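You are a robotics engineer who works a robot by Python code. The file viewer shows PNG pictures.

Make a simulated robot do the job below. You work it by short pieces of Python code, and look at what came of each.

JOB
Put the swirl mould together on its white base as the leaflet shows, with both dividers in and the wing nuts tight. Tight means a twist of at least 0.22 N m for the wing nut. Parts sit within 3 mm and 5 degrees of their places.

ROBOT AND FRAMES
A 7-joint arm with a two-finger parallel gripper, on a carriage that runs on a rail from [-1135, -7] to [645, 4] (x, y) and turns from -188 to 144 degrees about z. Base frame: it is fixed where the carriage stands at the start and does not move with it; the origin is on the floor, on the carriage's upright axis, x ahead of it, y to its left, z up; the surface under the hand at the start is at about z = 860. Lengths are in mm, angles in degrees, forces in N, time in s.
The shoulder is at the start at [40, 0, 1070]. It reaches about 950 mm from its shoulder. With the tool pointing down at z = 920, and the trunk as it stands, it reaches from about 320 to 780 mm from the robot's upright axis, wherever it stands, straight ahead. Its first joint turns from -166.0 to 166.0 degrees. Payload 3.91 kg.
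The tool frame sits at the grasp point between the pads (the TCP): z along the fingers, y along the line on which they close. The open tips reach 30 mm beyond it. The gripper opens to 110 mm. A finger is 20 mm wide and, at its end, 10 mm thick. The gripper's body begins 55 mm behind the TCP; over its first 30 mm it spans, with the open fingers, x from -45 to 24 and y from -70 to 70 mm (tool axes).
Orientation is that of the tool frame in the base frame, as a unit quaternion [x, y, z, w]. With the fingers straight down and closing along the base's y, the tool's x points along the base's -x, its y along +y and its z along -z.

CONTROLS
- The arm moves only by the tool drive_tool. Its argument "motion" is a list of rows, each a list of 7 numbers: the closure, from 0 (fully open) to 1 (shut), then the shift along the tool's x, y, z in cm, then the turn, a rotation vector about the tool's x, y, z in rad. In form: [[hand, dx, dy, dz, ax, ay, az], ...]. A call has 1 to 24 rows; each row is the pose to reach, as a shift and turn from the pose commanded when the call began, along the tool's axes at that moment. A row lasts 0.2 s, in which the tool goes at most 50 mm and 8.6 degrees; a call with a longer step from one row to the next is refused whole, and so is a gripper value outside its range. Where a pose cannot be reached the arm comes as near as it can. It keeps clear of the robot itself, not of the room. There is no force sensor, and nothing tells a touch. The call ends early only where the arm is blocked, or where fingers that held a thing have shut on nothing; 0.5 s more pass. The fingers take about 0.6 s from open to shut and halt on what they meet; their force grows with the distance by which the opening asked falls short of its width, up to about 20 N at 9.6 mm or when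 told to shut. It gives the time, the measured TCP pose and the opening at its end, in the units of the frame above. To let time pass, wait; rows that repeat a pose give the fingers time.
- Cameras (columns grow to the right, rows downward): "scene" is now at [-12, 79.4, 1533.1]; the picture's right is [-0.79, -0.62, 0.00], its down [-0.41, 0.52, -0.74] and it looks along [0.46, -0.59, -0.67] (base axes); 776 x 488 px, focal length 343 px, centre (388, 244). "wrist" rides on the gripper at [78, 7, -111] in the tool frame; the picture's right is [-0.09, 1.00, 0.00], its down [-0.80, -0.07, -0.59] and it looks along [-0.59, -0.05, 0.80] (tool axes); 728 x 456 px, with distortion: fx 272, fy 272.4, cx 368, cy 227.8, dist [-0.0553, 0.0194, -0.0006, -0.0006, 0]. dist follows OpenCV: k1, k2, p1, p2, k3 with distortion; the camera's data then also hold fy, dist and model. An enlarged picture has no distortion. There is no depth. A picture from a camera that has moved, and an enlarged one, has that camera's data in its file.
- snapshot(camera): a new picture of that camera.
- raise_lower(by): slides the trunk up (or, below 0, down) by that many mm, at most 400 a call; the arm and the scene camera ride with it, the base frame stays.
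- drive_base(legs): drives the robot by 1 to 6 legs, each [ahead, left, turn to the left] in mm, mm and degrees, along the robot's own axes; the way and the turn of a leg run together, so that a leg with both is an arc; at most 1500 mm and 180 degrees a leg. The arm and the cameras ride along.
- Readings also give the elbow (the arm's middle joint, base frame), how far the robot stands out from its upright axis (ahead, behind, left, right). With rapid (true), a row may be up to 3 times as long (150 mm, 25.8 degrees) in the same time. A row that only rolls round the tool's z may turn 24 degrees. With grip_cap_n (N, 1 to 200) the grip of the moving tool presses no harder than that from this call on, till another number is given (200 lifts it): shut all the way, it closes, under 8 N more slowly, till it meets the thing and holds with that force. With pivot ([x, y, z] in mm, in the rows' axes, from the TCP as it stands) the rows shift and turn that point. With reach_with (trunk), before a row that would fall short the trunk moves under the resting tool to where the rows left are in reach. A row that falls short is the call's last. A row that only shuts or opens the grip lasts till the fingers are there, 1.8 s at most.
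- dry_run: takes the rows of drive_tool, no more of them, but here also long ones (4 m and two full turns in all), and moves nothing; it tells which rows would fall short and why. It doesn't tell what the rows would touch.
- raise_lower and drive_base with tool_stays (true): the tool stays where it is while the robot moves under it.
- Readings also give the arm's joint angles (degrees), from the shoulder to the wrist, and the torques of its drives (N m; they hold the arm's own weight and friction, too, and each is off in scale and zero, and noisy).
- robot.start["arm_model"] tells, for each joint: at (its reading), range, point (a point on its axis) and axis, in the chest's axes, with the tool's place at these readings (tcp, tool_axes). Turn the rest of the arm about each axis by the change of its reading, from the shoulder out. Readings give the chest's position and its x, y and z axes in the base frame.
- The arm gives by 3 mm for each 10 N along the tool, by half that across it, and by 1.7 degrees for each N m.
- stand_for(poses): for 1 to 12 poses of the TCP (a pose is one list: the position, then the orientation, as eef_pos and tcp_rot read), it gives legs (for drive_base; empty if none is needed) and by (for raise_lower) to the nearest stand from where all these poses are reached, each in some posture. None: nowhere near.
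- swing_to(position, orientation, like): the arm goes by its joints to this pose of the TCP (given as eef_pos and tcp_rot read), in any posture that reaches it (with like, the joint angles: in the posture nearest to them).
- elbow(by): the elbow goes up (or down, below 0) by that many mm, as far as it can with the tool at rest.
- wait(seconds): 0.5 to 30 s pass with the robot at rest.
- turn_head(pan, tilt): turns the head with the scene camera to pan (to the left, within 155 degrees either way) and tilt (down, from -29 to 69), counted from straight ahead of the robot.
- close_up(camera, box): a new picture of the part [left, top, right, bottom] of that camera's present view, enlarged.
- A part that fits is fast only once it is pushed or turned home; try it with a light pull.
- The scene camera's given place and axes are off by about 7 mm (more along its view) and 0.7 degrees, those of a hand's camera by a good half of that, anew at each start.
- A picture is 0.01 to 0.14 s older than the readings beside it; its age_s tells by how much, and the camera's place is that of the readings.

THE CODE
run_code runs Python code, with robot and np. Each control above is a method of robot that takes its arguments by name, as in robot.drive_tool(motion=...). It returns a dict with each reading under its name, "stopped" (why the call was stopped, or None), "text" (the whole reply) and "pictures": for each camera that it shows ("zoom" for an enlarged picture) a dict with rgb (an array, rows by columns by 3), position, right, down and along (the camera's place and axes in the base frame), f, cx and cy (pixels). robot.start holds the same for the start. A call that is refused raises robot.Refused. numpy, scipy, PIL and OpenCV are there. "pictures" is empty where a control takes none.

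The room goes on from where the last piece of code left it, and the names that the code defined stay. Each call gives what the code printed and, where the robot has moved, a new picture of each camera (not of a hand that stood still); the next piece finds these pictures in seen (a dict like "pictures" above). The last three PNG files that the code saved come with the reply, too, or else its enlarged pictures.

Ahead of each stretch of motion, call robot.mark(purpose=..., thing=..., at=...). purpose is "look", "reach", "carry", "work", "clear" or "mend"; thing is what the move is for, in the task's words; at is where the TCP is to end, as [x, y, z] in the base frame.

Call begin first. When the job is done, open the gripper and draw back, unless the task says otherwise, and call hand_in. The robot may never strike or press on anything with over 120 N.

Request:
begin()

```text
The code runs in /workdir/runs/start0.
t: 0.0
eef_pos: [158.0, -409.6, 1186.3]
tcp_rot: [-0.001, 1.0, -0.002, 0.0]
grip_width: 110.0
joint angles: [65.3, 4.6, -9.2, 100.1, 0.8, 75.4, -74.7]
joint torques: [-0.7, -10.34, 1.14, -8.9, -0.03, -0.15, -0.06]
elbow: [63.5, -65.7, 1446.5]
trunk travel left (down, up): [-515.0, 75.0]
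robot x, y, heading: [3.6, 2.2, -0.1]
stands out: [855.0, 1346.0, 222.0, 479.0]
chest position: [0.8, -0.3, 1069.5]
chest axes: [[1.0, 0.0, 0.0], [0.0, 1.0, 0.0], [0.0, 0.0, 1.0]]
head pan, tilt: [-51.8, 41.8]
at 0 s; pictures: scene, wrist
```

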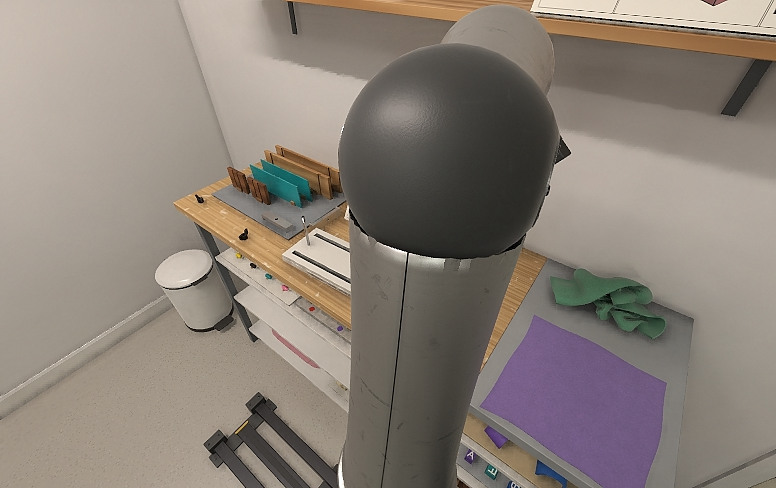

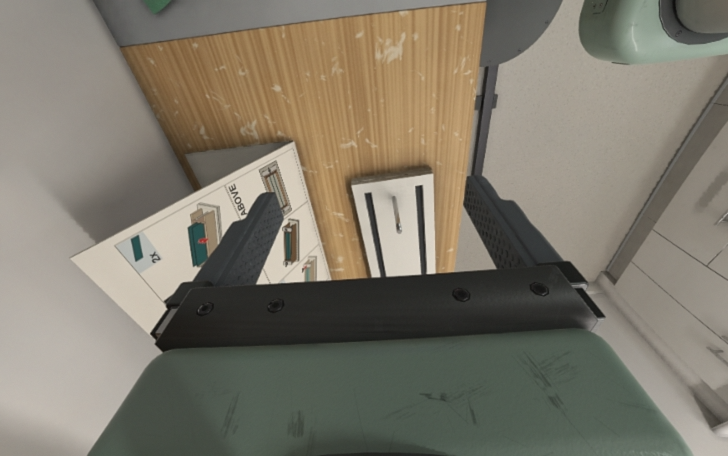

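```python
import json
for k,v in robot.start.items():
    if k!='pictures': print(k, v)
for c,p in robot.start['pictures'].items():
    print(c,{k:v for k,v in p.items() if k!='rgb'})
from PIL import Image
def save(p,name):
    Image.fromarray(p['rgb']).save(name)
r=robot.close_up(camera='scene',box=[170,130,370,300]); z=r['pictures']; print(z.keys()); print({k:v for k,v in z['zoom'].items() if k!='rgb'}, z['zoom']['rgb'].shape); save(z['zoom'],'a.png')
r=robot.close_up(camera='wrist',box=[60,120,340,340]); save(r['pictures']['zoom'],'b.png')
r=robot.close_up(camera='scene',box=[520,0,776,100]); save(r['pictures']['zoom'],'c.png')
```

```text
stopped None
text t: 0.0
eef_pos: [158.0, -409.6, 1186.3]
tcp_rot: [-0.001, 1.0, -0.002, 0.0]
grip_width: 110.0
joint angles: [65.3, 4.6, -9.2, 100.1, 0.8, 75.4, -74.7]
joint torques: [-0.7, -10.34, 1.14, -8.9, -0.03, -0.15, -0.06]
elbow: [63.5, -65.7, 1446.5]
trunk travel left (down, up): [-515.0, 75.0]
robot x, y, heading: [3.6, 2.2, -0.1]
stands out: [855.0, 1346.0, 222.0, 479.0]
chest position: [0.8, -0.3, 1069.5]
chest axes: [[1.0, 0.0, 0.0], [0.0, 1.0, 0.0], [0.0, 0.0, 1.0]]
head pan, tilt: [-51.8, 41.8]
t 0.0
eef_pos [158.0, -409.6, 1186.3]
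tcp_rot [-0.001, 1.0, -0.002, 0.0]
grip_width 110.0
joint angles [65.3, 4.6, -9.2, 100.1, 0.8, 75.4, -74.7]
joint torques [-0.7, -10.34, 1.14, -8.9, -0.03, -0.15, -0.06]
elbow [63.5, -65.7, 1446.5]
trunk travel left (down, up) [-515.0, 75.0]
robot x, y, heading [3.6, 2.2, -0.1]
stands out [855.0, 1346.0, 222.0, 479.0]
chest position [0.8, -0.3, 1069.5]
chest axes [[1.0, 0.0, 0.0], [0.0, 1.0, 0.0], [0.0, 0.0, 1.0]]
head pan, tilt [-51.8, 41.8]
arm_model {'at': [65.33, 4.58, -9.21, 100.05, 0.78, 75.4, -74.75], 'range': [[-164.0, 164.0], [-84.0, 118.0], [-147.0, 147.0], [2.0, 147.0], [-164.0, 164.0], [-115.0, 115.0], [-172.0, 172.0]], 'point': [[40.0, 0.0, -160.0], [40.0, 0.0, 0.0], [43.8, -8.3, 113.6], [62.7, -63.9, 375.8], [95.1, -180.5, 383.4], [157.6, -409.0, 321.8], [157.6, -409.1, 251.8]], 'axis': [[0.0, 0.0, -1.0], [0.9088, 0.4173, 0.0], [0.0333, -0.0725, 0.9968], [0.9636, 0.2669, -0.0128], [0.2552, -0.9336, -0.2516], [0.9646, 0.2636, 0.0004], [0.0005, -0.0004, -1.0]], 'slides': [False, False, False, False, False, False, False], 'tcp': [157.7, -409.1, 116.8], 'tool_axes': [[-1.0, -0.0006, -0.0005], [-0.0006, 1.0, -0.0004], [0.0005, -0.0004, -1.0]]}
scene {'position': array([ -12. ,   79.4, 1533.1]), 'right': array([-0.7862, -0.6179,  0.    ]), 'down': array([-0.4122,  0.5245, -0.745 ]), 'along': array([ 0.4603, -0.5858, -0.6671]), 'f': 342.7, 'cx': 388.0, 'cy': 244.0, 'age_s': 0.029}
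wrist {'position': array([  80.3, -401.4, 1298.3]), 'right': array([ 8.760e-02,  9.962e-01, -9.000e-04]), 'down': array([ 0.7999, -0.0698,  0.5961]), 'along': array([ 0.5937, -0.0529, -0.8029]), 'f': 272.0, 'cx': 368.0, 'cy': 227.8, 'fy': 272.4, 'dist': array([-0.0553,  0.0194, -0.0006, -0.0006,  0.    ]), 'model': 'radial', 'age_s': 0.046}
dict_keys(['zoom'])
{'position': array([ -12. ,   79.4, 1533.1]), 'right': array([-0.7862, -0.6179,  0.    ]), 'down': array([-0.4122,  0.5245, -0.745 ]), 'along': array([ 0.4603, -0.5858, -0.6671]), 'f': 983.8, 'cx': 726.7, 'cy': 327.2, 'age_s': 0.029} (488, 776, 3)
at 0 s; pictures: a.png, b.png, c.png
```

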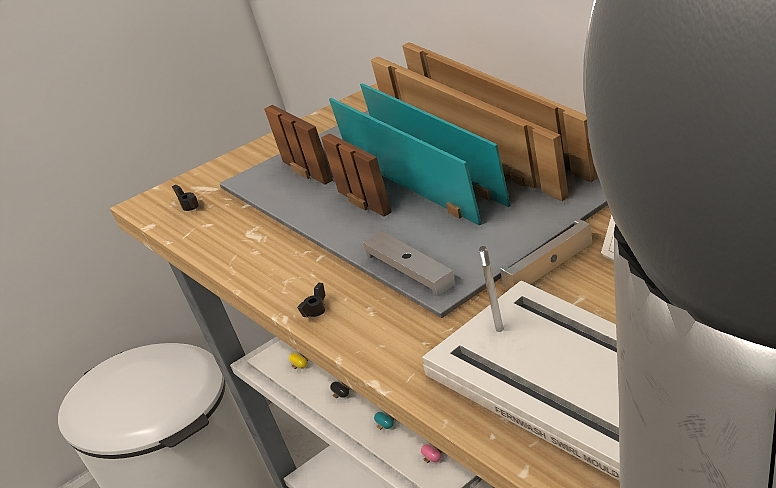

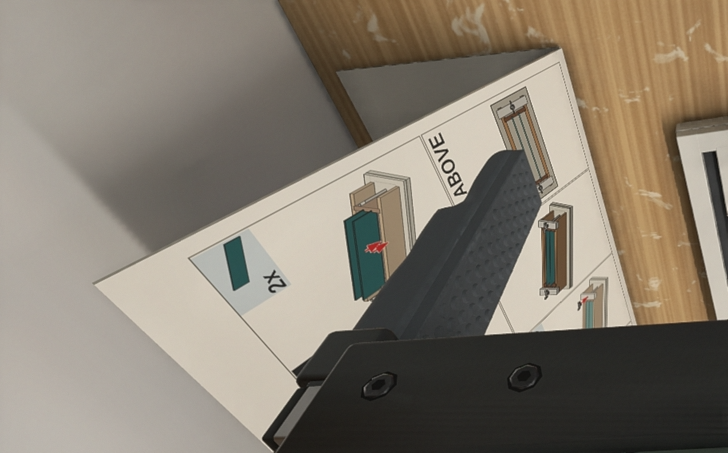

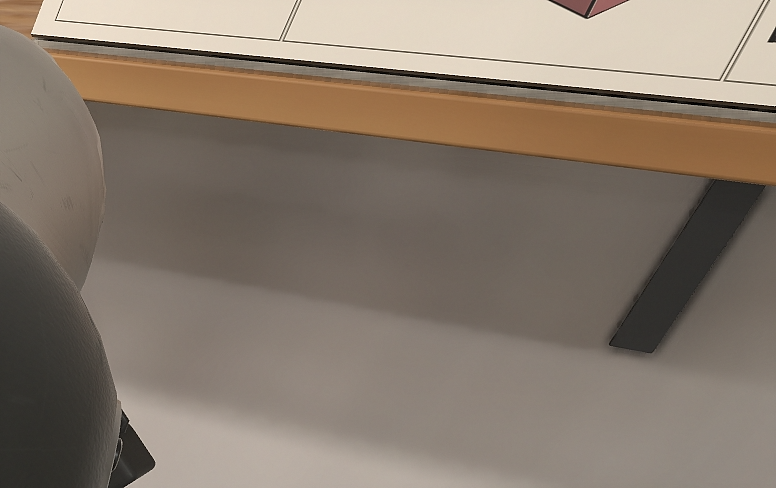

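```python
import cv2
from scipy.spatial.transform import Rotation as Rot
np.set_printoptions(precision=1,suppress=True)
def ray(p,u,v):
    if 'dist' in p and p.get('dist') is not None:
        K=np.array([[p['f'],0,p['cx']],[0,p.get('fy',p['f']),p['cy']],[0,0,1]])
        x,y=cv2.undistortPoints(np.array([[[u,v]]],float),K,np.array(p['dist'],float))[0,0]
    else:
        x=(u-p['cx'])/p['f']; y=(v-p['cy'])/p.get('fy',p['f'])
    d=x*np.array(p['right'])+y*np.array(p['down'])+np.array(p['along'])
    return np.array(p['position'],float),d/np.linalg.norm(d)
def onz(p,u,v,z):
    o,d=ray(p,u,v); return o+d*(z-o[2])/d[2]
def proj(p,P):
    P=np.atleast_2d(np.array(P,float))-np.array(p['position'])
    c=np.stack([P@np.array(p['right']),P@np.array(p['down']),P@np.array(p['along'])],1)
    x=c[:,0]/c[:,2]; y=c[:,1]/c[:,2]
    if 'dist' in p and p.get('dist') is not None:
        k1,k2,p1,p2,k3=p['dist']; r2=x*x+y*y; s=1+k1*r2+k2*r2*r2+k3*r2**3
        x,y=x*s+2*p1*x*y+p2*(r2+2*x*x), y*s+p1*(r2+2*y*y)+2*p2*x*y
    return np.stack([p['cx']+p['f']*x,p['cy']+p.get('fy',p['f'])*y],1)
def tri(*obs):
    A=np.zeros((3,3));b=np.zeros(3);rs=[]
    for p,u,v in obs:
        o,d=ray(p,u,v);M=np.eye(3)-np.outer(d,d);A+=M;b+=M@o;rs.append((o,M))
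    X=np.linalg.solve(A,b)
    return X,[round(float(np.linalg.norm(M@(X-o))),1) for o,M in rs]
PIC={}
def zoom(cam,box,name):
    p=robot.close_up(camera=cam,box=[int(b) for b in box])['pictures']['zoom']; PIC[name]=p; save(p,name+'.png'); return p
S0=robot.start['pictures']['scene'];W0=robot.start['pictures']['wrist']
a=zoom('scene',[170,130,370,300],'a0')
for n,(u,v,z) in dict(tablecorner=(111,208,860),nut1=(188,203,865),nut2=(313,308,865),mat1=(221,187,865),mat2=(441,314,865),base1=(424,358,880),base2=(521,281,880),stud=(499,330,880),clamp1=(407,255,880),clamp2=(553,258,872),div1=(481,224,865),div2=(509,207,865),side1=(566,199,865),end1=(328,184,865),end2=(387,215,865)).items():
    print(n,onz(a,u,v,z))
for n,(u,v,z) in dict(b1=(352,183,880),b2=(433,174,880),stud=(394,197,880),leaf=(294,141,860),tb=(485,5,860),tb2=(455,270,860),back=(123,47,860)).items():
    print(n,onz(W0,u,v,z))
zoom('wrist',[320,150,460,280],'w0')
zoom('wrist',[240,150,340,290],'w1')
```

```text
tablecorner [1157.5 -227.1  860. ]
nut1 [1087.2 -286.3  865. ]
nut2 [ 806.  -264.8  865. ]
mat1 [1087.5 -329.   865. ]
mat2 [ 693.8 -340.9  865. ]
base1 [ 640.  -279.4  880. ]
base2 [ 653.4 -417.8  880. ]
stud [ 613.6 -351.3  880. ]
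clamp1 [ 783.6 -372.2  880. ]
clamp2 [ 663.5 -473.   872. ]
div1 [ 781.9 -472.5  865. ]
div2 [ 782.  -515.7  865. ]
side1 [ 741. -569.  865.]
end1 [ 991.3 -413.   865. ]
end2 [ 881.8 -416.7  865. ]
b1 [ 292.4 -447.9  880. ]
b2 [ 287.3 -310.5  880. ]
stud [ 326.1 -377.2  880. ]
leaf [ 218.1 -535.3  860. ]
tb [  65.6 -250.5  860. ]
tb2 [ 541.3 -242.6  860. ]
back [  66.2 -739.8  860. ]
at 0 s; pictures: a0.png, w0.png, w1.png
```

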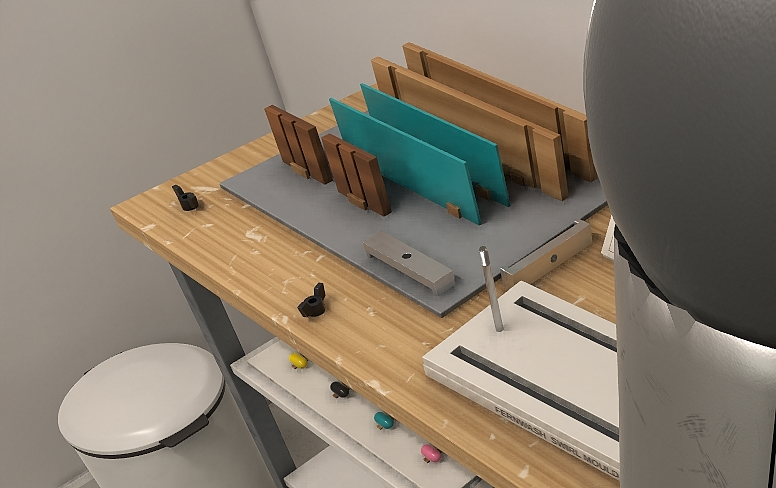

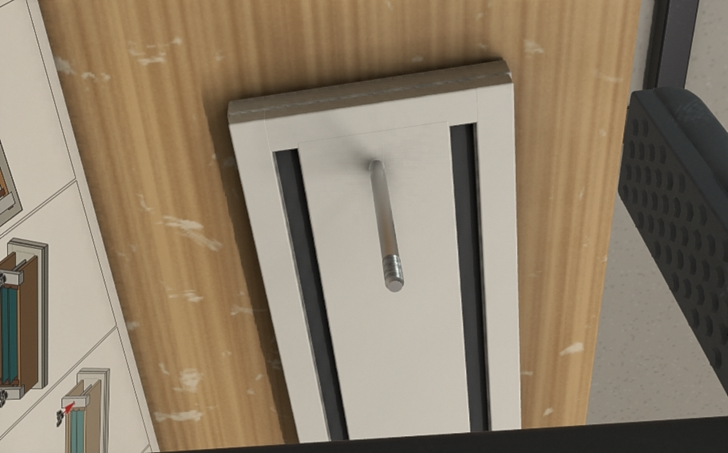

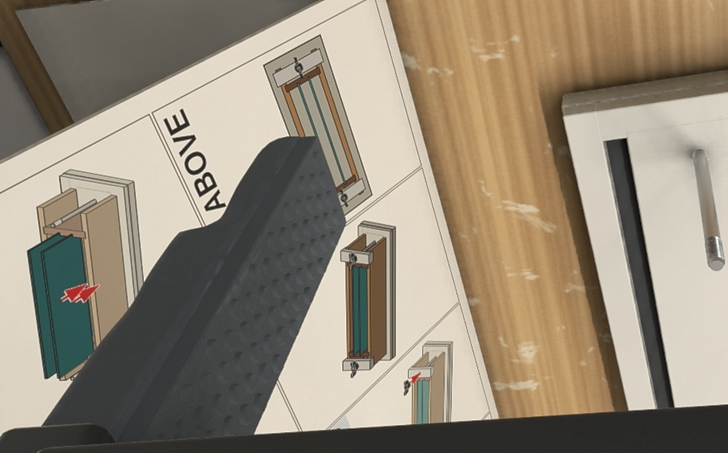

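```python
zoom('scene',[215,135,345,217],'s0_rack')
zoom('scene',[230,195,360,277],'s0_base')
zoom('scene',[165,175,295,257],'s0_nuts')
for u,v in [(730,113),(296,34)]:
    o,d=ray(S0,u,v); print('bracket foot',o+d*(-745-o[1])/d[1])
robot.mark(purpose='reach',thing='long side of the mould',at=[780,-406,1186])
r=robot.drive_base(legs=[[620,0,0]]); print(r['text'])
r=robot.turn_head(pan=-105,tilt=45); print(r['text'])
print({k:v for k,v in r['pictures']['scene'].items() if k!='rgb'})
import os
for f in ['s0_rack','s0_base','s0_nuts']: pass
```

```text
bracket foot [-110.  -745.  1308.4]
bracket foot [1015.5 -745.  1298.9]
t: 3.3
eef_pos: [772.0, -404.6, 1187.2]
tcp_rot: [-0.005, 1.0, 0.001, 0.0]
grip_width: 110.0
joint angles: [65.3, 4.6, -9.2, 100.0, 0.7, 75.4, -74.7]
joint torques: [-0.29, -10.73, 0.79, -8.96, -0.02, -0.15, -0.09]
elbow: [672.9, -61.4, 1447.9]
trunk travel left (down, up): [-515.0, 75.0]
robot x, y, heading: [612.2, 0.5, 0.5]
stands out: [244.0, 1957.0, 222.0, 479.0]
chest position: [611.4, 2.6, 1069.4]
chest axes: [[1.0, 0.0073, -0.0007], [-0.0073, 1.0, 0.0], [0.0007, 0.0, 1.0]]
head pan, tilt: [-51.8, 41.8]
t: 4.9
eef_pos: [771.1, -404.2, 1186.1]
tcp_rot: [-0.005, 1.0, 0.001, 0.0]
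grip_width: 110.0
joint angles: [65.3, 4.6, -9.2, 100.1, 0.8, 75.4, -74.7]
joint torques: [-0.58, -10.61, 1.23, -8.95, 0.01, -0.17, -0.07]
elbow: [672.9, -61.4, 1447.9]
trunk travel left (down, up): [-515.0, 75.0]
robot x, y, heading: [609.6, 4.0, 0.6]
stands out: [244.0, 1956.0, 220.0, 479.0]
chest position: [609.5, 4.4, 1070.5]
chest axes: [[1.0, 0.0073, 0.0], [-0.0073, 1.0, 0.0], [0.0, 0.0, 1.0]]
head pan, tilt: [-104.9, 44.9]
Traceback (most recent call last):
  File "code3", line 10, in <module>
    print({k:v for k,v in r['pictures']['scene'].items() if k!='rgb'})
                          ~~~~~~~~~~~~~^^^^^^^^^
KeyError: 'scene'
at 5 s; pictures: scene, wrist, s0_rack.png, s0_base.png, s0_nuts.png
```

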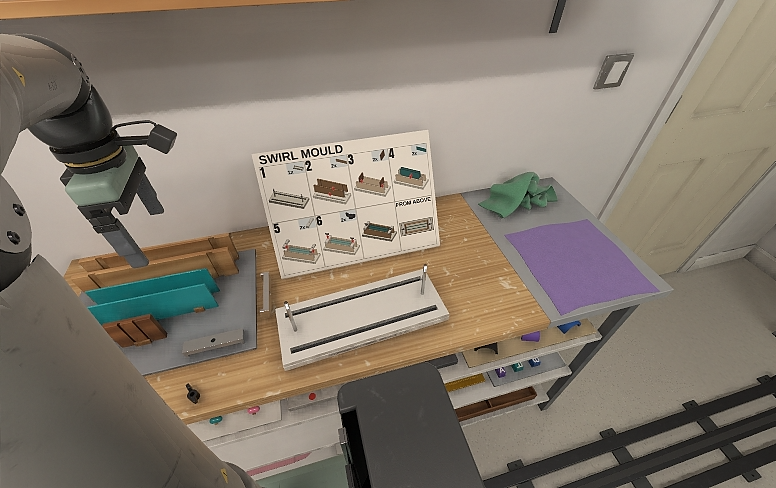

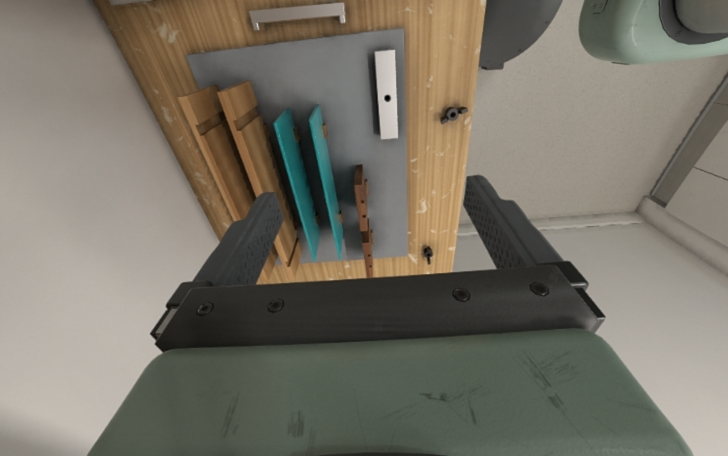

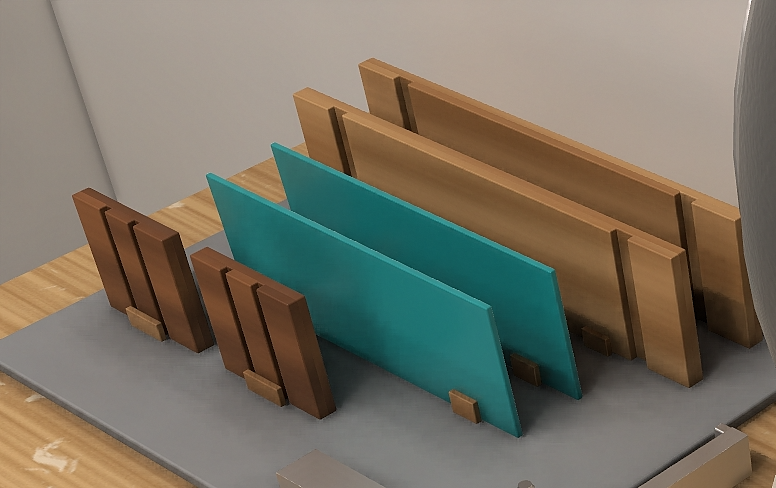

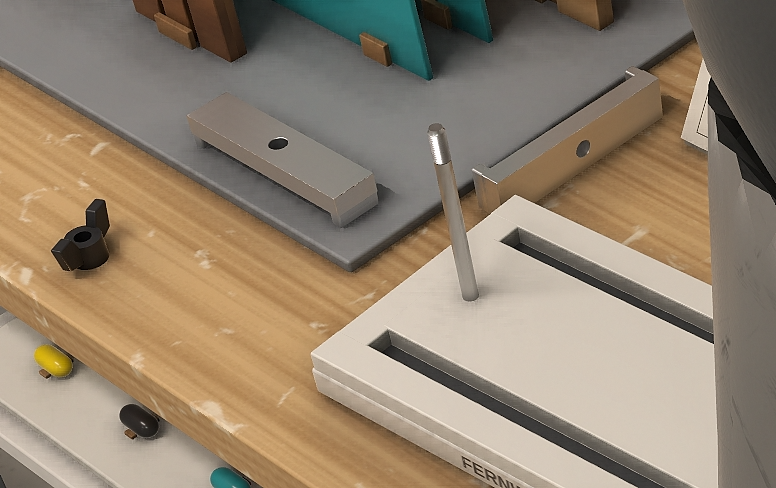

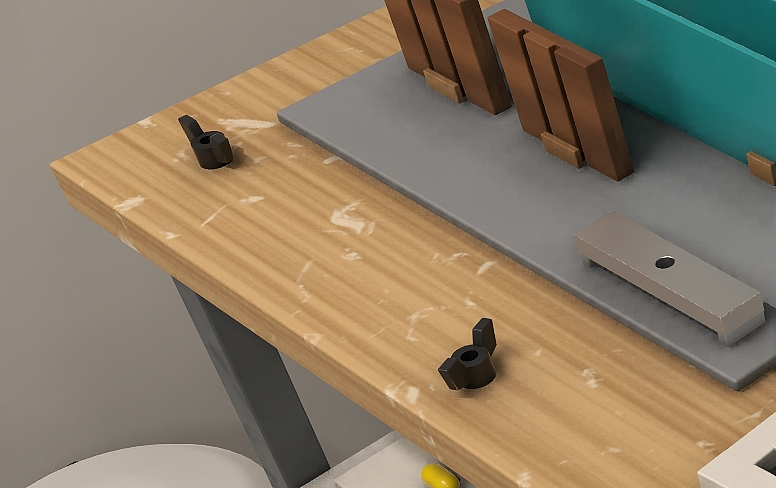

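```python
S1=seen['scene'];W1=seen['wrist']
print({k:v for k,v in S1.items() if k!='rgb'})
zoom('scene',[250,140,360,215],'l1')
zoom('scene',[340,130,440,205],'l2')
zoom('scene',[265,205,365,275],'l3')
```

```text
{'position': array([ 520.2,   68.9, 1528.3]), 'right': array([-1. ,  0.3,  0. ]), 'down': array([ 0.2,  0.7, -0.7]), 'along': array([-0.2, -0.7, -0.7]), 'f': 342.7, 'cx': 388.0, 'cy': 244.0, 'age_s': 0.048}
at 5 s; pictures: l1.png, l2.png, l3.png
```

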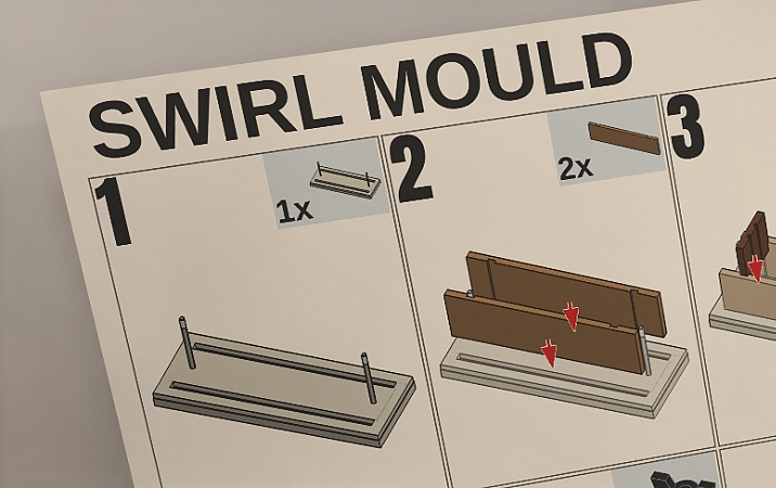

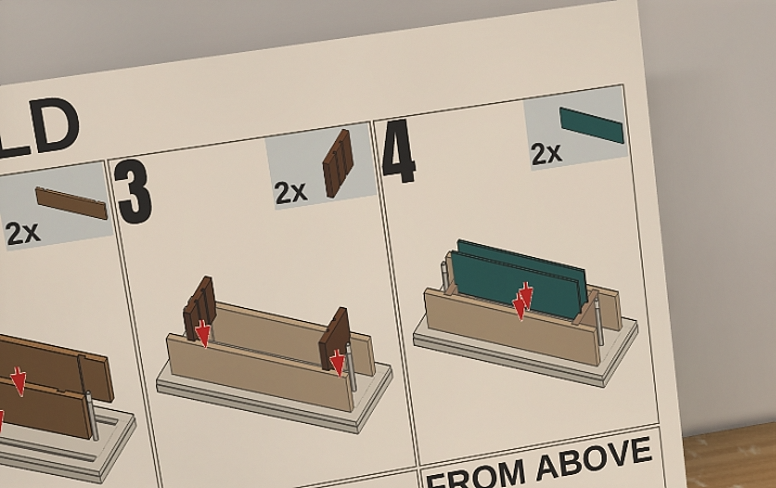

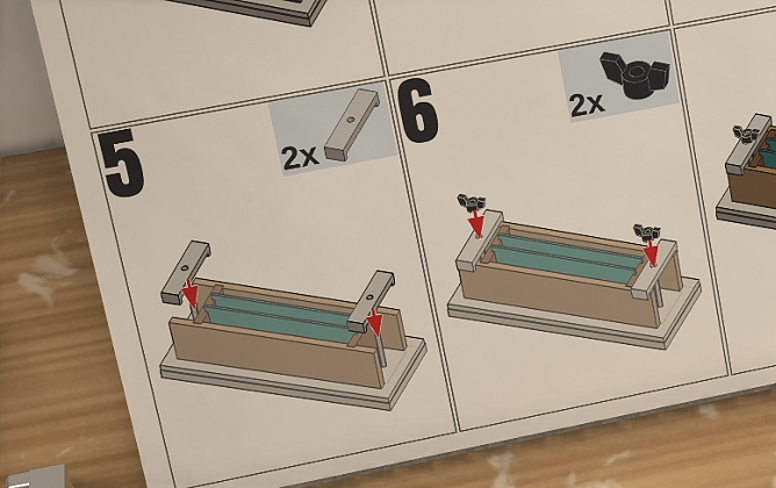

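```python
zoom('scene',[355,195,445,255],'l4')
zoom('scene',[270,255,460,375],'s1_base')
zoom('wrist',[160,0,480,290],'w1_all')
```

```text
at 5 s; pictures: l4.png, s1_base.png, w1_all.png
```

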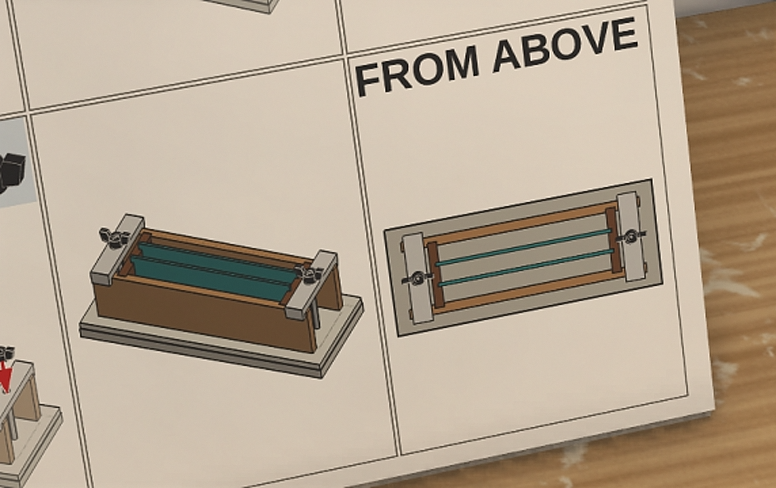

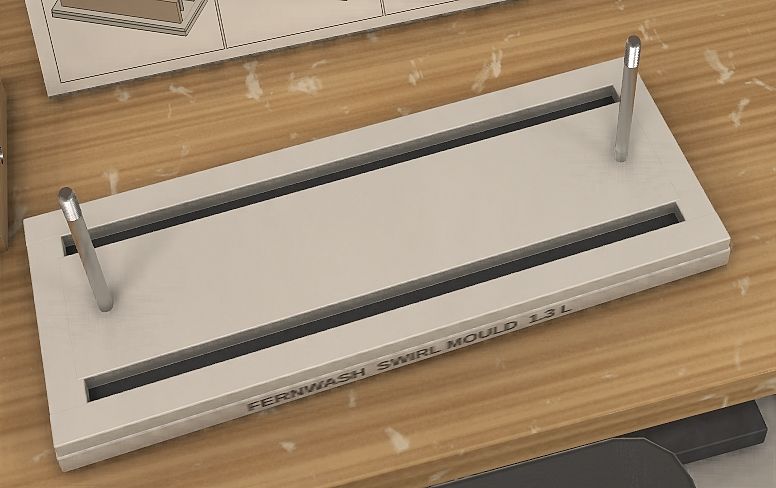

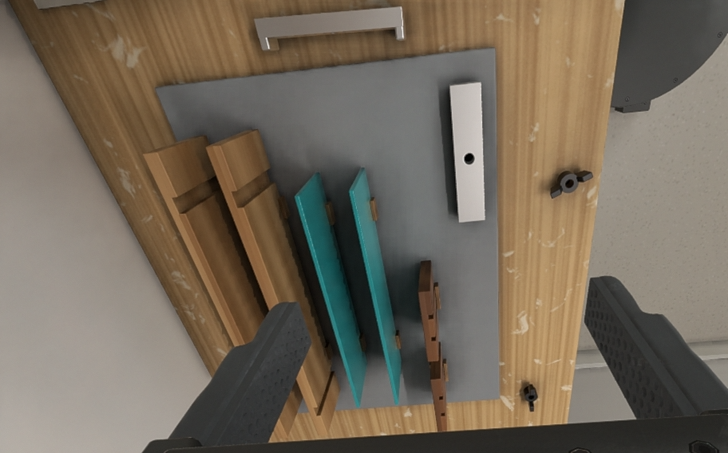

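```python
import time, pickle
np.set_printoptions(precision=3,suppress=True)
print({k:v for k,v in PIC['w1_all'].items() if k!='rgb'})
print({k:v for k,v in W1.items() if k!='rgb'})
print({k:v for k,v in PIC['s1_base'].items() if k!='rgb'})
t=time.time()
r=robot.close_up(camera='wrist',box=[200,160,322,236]); print(time.time()-t, r.keys(), r['text'])
print({k:v for k,v in r['pictures']['zoom'].items() if k!='rgb'}); save(r['pictures']['zoom'],'a.png')
r=robot.snapshot(camera='wrist'); print(r.keys(), r['text'])
```

```text
{'position': array([ 692.9, -397.7, 1299.7]), 'right': array([ 0.08 ,  0.997, -0.001]), 'down': array([ 0.801, -0.064,  0.596]), 'along': array([ 0.594, -0.049, -0.803]), 'f': 410.9, 'cx': 439.3, 'cy': 356.6, 'age_s': 0.032}
{'position': array([ 692.9, -397.7, 1299.7]), 'right': array([ 0.08 ,  0.997, -0.001]), 'down': array([ 0.801, -0.064,  0.596]), 'along': array([ 0.594, -0.049, -0.803]), 'f': 272.0, 'cx': 368.0, 'cy': 227.8, 'fy': 272.4, 'dist': array([-0.055,  0.019, -0.001, -0.001,  0.   ]), 'model': 'radial', 'age_s': 0.032}
{'position': array([ 520.2,   68.9, 1528.3]), 'right': array([-0.968,  0.25 ,  0.   ]), 'down': array([ 0.177,  0.684, -0.708]), 'along': array([-0.177, -0.685, -0.706]), 'f': 1393.7, 'cx': 481.5, 'cy': -44.7, 'age_s': 0.048}
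0.5032014846801758 dict_keys(['stopped', 'text', '5.81 times; it has an f, cx and cy of its own', 'pictures']) 5.81 times; it has an f, cx and cy of its own
{'position': array([ 692.9, -397.7, 1299.7]), 'right': array([ 0.08 ,  0.997, -0.001]), 'down': array([ 0.801, -0.064,  0.596]), 'along': array([ 0.594, -0.049, -0.803]), 'f': 1579.2, 'cx': 995.3, 'cy': 402.5, 'age_s': 0.032}
dict_keys(['stopped', 'text', 'taken', 'pictures']) taken
at 5 s; pictures: a.png
```

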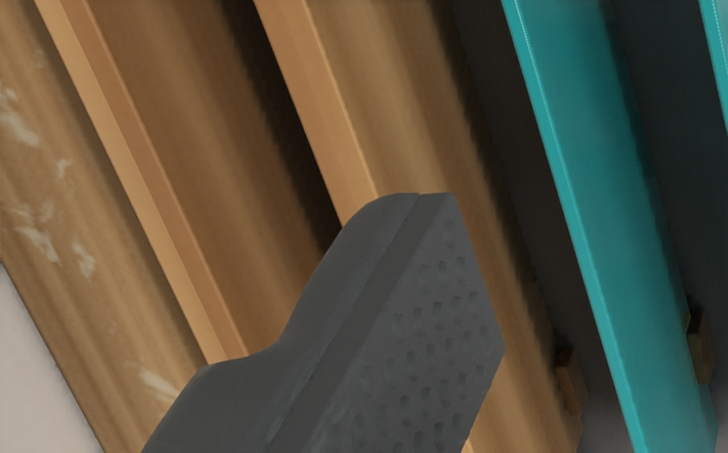

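```python
from PIL import ImageDraw
def mosaic(cam,box,name,sc=5.0):
    Wd,Ht=(776,488) if cam=='scene' else (728,456)
    bw,bh=Wd/sc,Ht/sc
    nx=max(1,int(np.ceil((box[2]-box[0]-bw)/(bw*0.9)))+1); ny=max(1,int(np.ceil((box[3]-box[1]-bh)/(bh*0.9)))+1)
    xs=np.linspace(box[0],max(box[0],box[2]-bw),nx); ys=np.linspace(box[1],max(box[1],box[3]-bh),ny)
    T=[]
    for y in ys:
        for x in xs:
            x=min(x,Wd-bw);y=min(y,Ht-bh)
            T.append(robot.close_up(camera=cam,box=[int(x),int(y),int(x+bw),int(y+bh)])['pictures']['zoom'])
    f=(342.7 if cam=='scene' else 272.0)*sc
    x0=min(-t['cx']/t['f'] for t in T);x1=max((t['rgb'].shape[1]-t['cx'])/t['f'] for t in T)
    y0=min(-t['cy']/t['f'] for t in T);y1=max((t['rgb'].shape[0]-t['cy'])/t['f'] for t in T)
    cx,cy=round(-x0*f),round(-y0*f);w,h=int((x1-x0)*f),int((y1-y0)*f)
    acc=np.zeros((h,w,3),np.float32);ws=np.zeros((h,w),np.float32)
    for t in T:
        s=f/t['f']; hh,ww=t['rgb'].shape[:2]
        # continuous coords: pixel index i has its centre at i+0.5
        M=np.array([[s,0,cx-s*t['cx']+0.5*s-0.5],[0,s,cy-s*t['cy']+0.5*s-0.5]])
        wt=np.minimum.outer(np.minimum(np.arange(hh),np.arange(hh)[::-1]),np.minimum(np.arange(ww),np.arange(ww)[::-1])).astype(np.float32)
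        im=cv2.warpAffine(t['rgb'].astype(np.float32),M,(w,h),flags=cv2.INTER_CUBIC,borderMode=cv2.BORDER_REPLICATE); wt=cv2.warpAffine(wt,M,(w,h))
        ov=(wt>2)&(ws>2)
        if ov.sum()>500:
            g=(acc[ov]/ws[ov][:,None]).mean(0)/im[ov].mean(0); im=im*g**0.8
        acc+=im*wt[...,None];ws+=wt
    p={k:T[0][k] for k in ('position','right','down','along')}
    p.update(rgb=np.clip(acc/np.maximum(ws,1e-3)[...,None],0,255).astype(np.uint8),f=f,cx=float(cx),cy=float(cy),cam=cam)
    PIC[name]=p; return p
def view(name,box=None,out='a.png',maxw=1300,pts=None,lines=None,gam=1.0,step=None):
    p=PIC[name] if isinstance(name,str) else name
    im=p['rgb']
    if box is None: box=[0,0,im.shape[1],im.shape[0]]
    box=[int(round(b)) for b in box]
    I=Image.fromarray((255*(im/255.)**gam).astype(np.uint8) if gam!=1 else im).crop(box)
    s=min(maxw/I.width,1000/I.height); I=I.resize((int(I.width*s),int(I.height*s)),Image.LANCZOS); d=ImageDraw.Draw(I)
    if step is None: step=[k for k in (5,10,20,50,100,200,500) if k*s>=55][0]
    for x in range((box[0]//step+1)*step,box[2],step):
        X=(x-box[0])*s; d.line([X,0,X,8],fill='yellow'); d.text((X+2,8),str(x),fill='yellow')
    for y in range((box[1]//step+1)*step,box[3],step):
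        Y=(y-box[1])*s; d.line([0,Y,8,Y],fill='yellow'); d.text((10,Y-4),str(y),fill='yellow')
    if lines is not None:
        for a,b in lines: d.line([(a[0]-box[0])*s-.5,(a[1]-box[1])*s-.5,(b[0]-box[0])*s-.5,(b[1]-box[1])*s-.5],fill=(255,0,255))
    if pts is not None:
        for q in pts:
            X,Y=(q[0]-box[0])*s-.5,(q[1]-box[1])*s-.5; d.line([X-5,Y,X+5,Y],fill='red'); d.line([X,Y-5,X,Y+5],fill='red')
    if out: I.save(out); print(out,'box',box,'scale',round(s,4))
    return I
t=time.time()
mosaic('wrist',[100,0,490,285],'W1');mosaic('scene',[60,190,560,425],'S1')
print(time.time()-t, PIC['W1']['rgb'].shape,PIC['S1']['rgb'].shape)
view('W1',out='a.png');view('S1',out='b.png')
```

```text
15.268188953399658 (1478, 2042, 3) (1178, 2502, 3)
a.png box [0, 0, 2042, 1478] scale 0.6366
b.png box [0, 0, 2502, 1178] scale 0.5196
at 5 s; pictures: a.png, b.png
```

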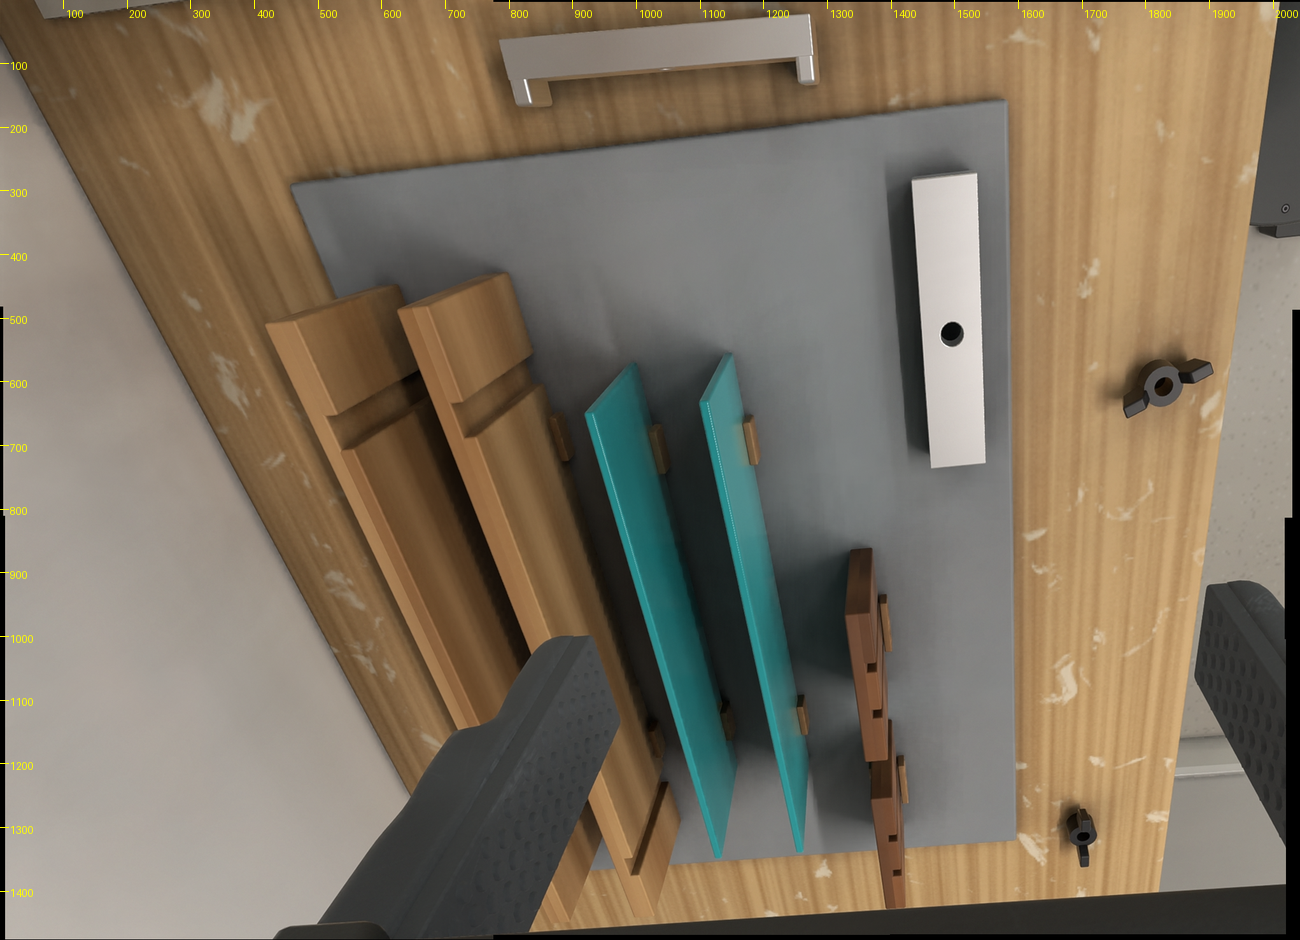

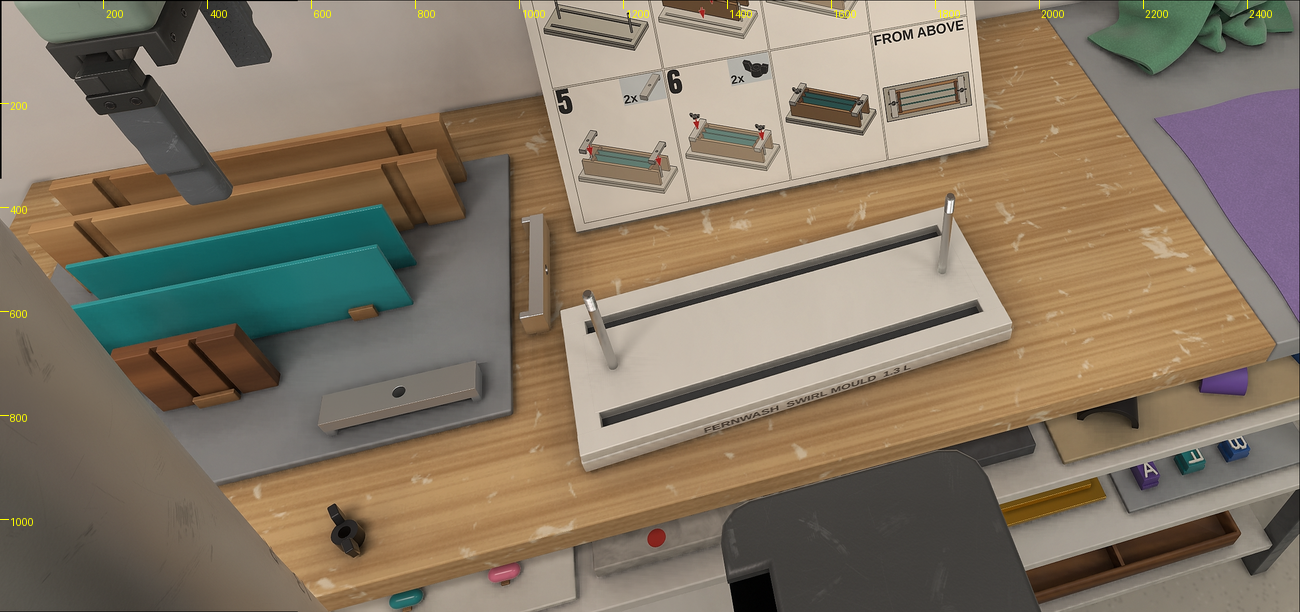

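```python
view('W1',[380,0,1380,770],'a.png');view('W1',[850,780,1850,1478],'b.png');view('S1',[40,200,1090,900],'c.png')
```

```text
a.png box [380, 0, 1380, 770] scale 1.2987
b.png box [850, 780, 1850, 1478] scale 1.3
c.png box [40, 200, 1090, 900] scale 1.2381
at 5 s; pictures: a.png, b.png, c.png
```

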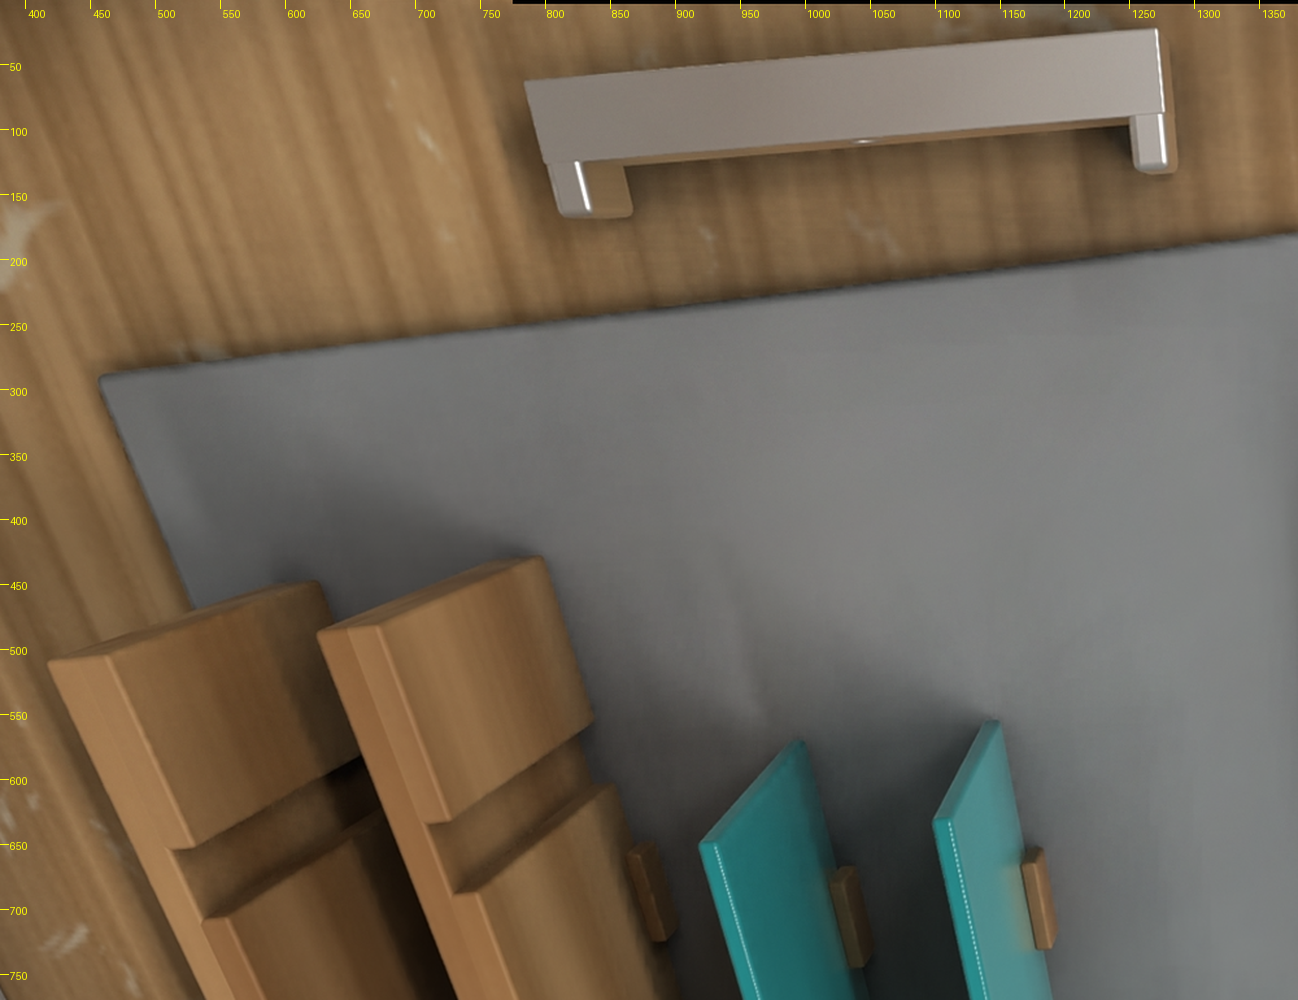

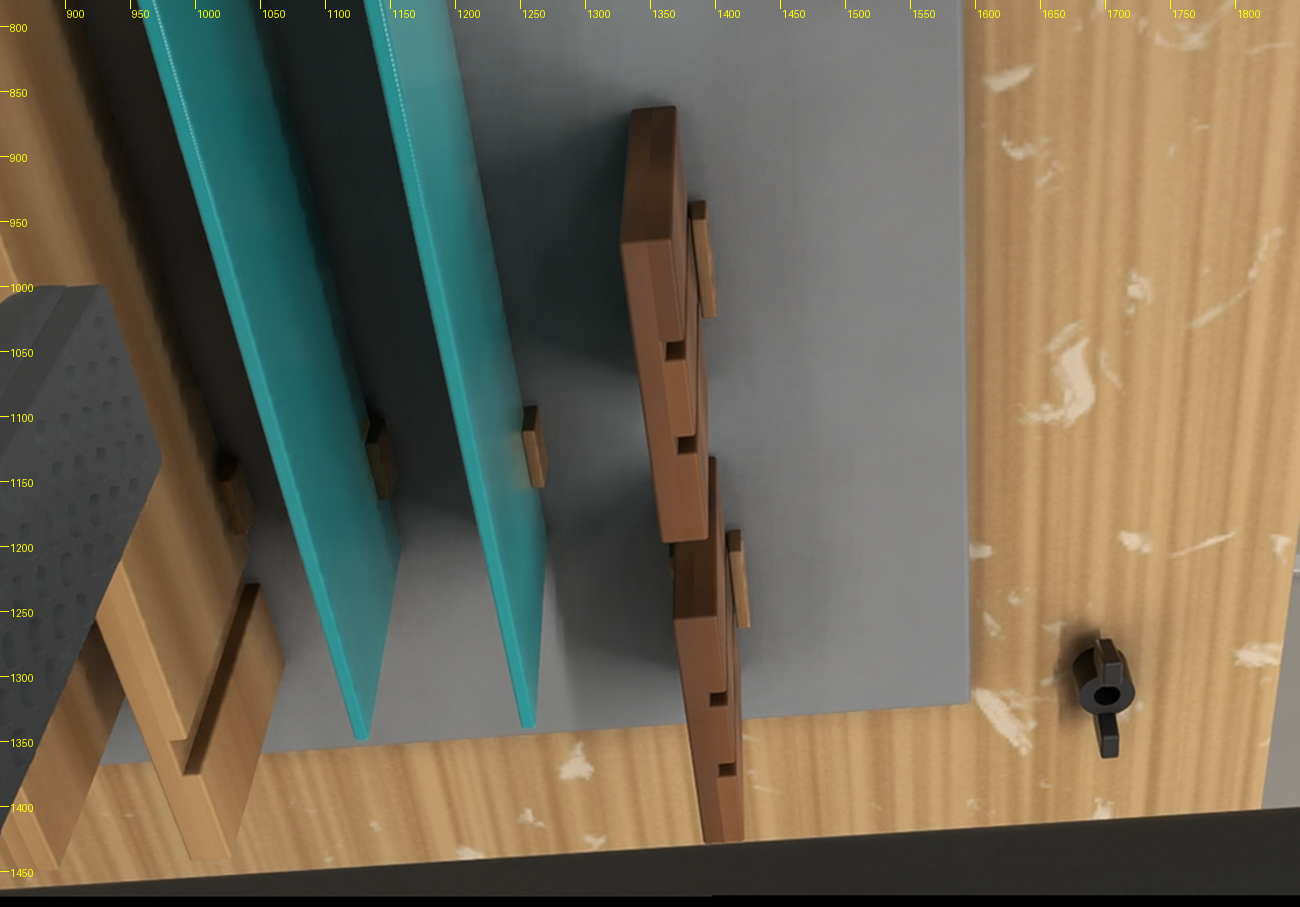

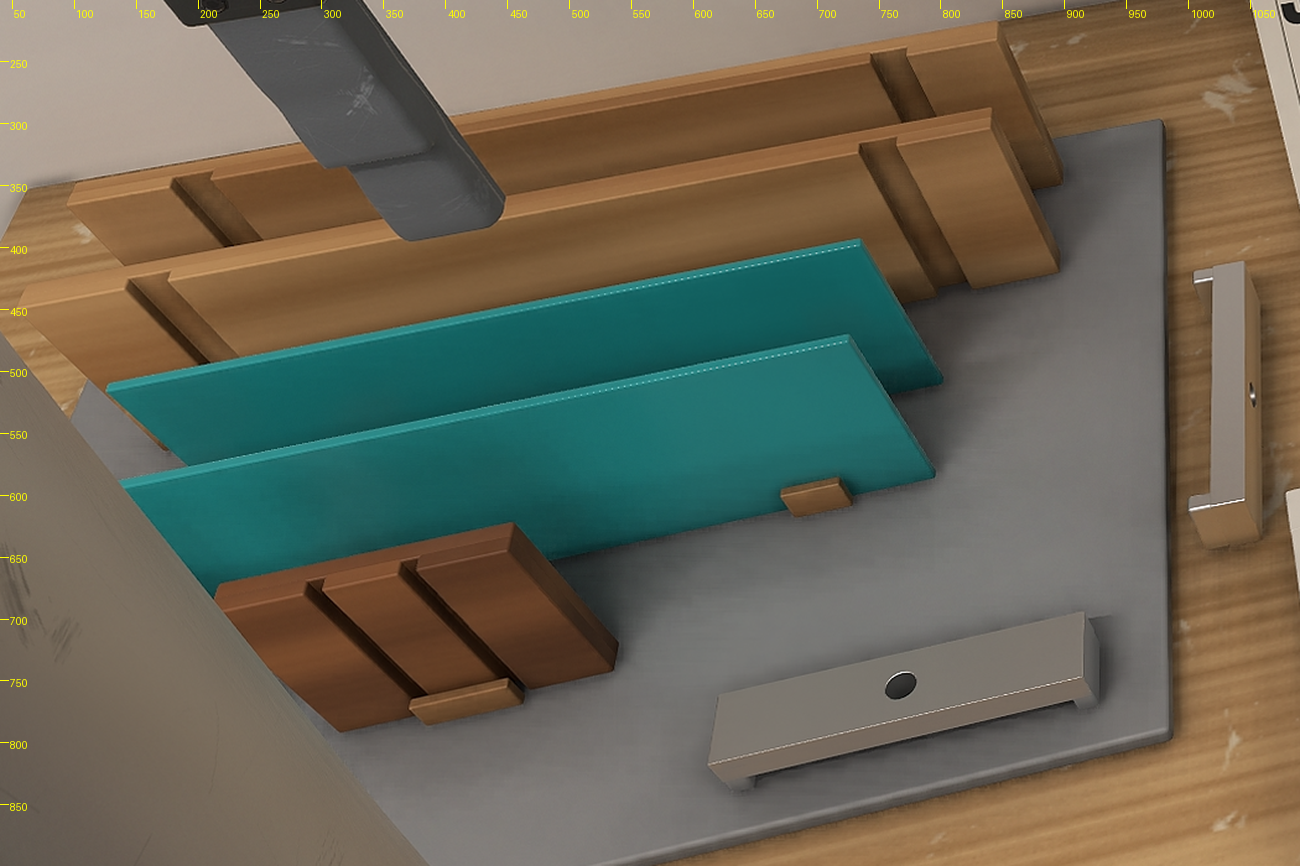

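```python
view('S1',[1050,340,1980,930],'a.png');view('W1',[1380,140,1980,760],'b.png');view('w1',None,'c.png')
```

```text
a.png box [1050, 340, 1980, 930] scale 1.3978
b.png box [1380, 140, 1980, 760] scale 1.6129
c.png box [0, 0, 728, 453] scale 1.7857
at 5 s; pictures: a.png, b.png, c.png
```

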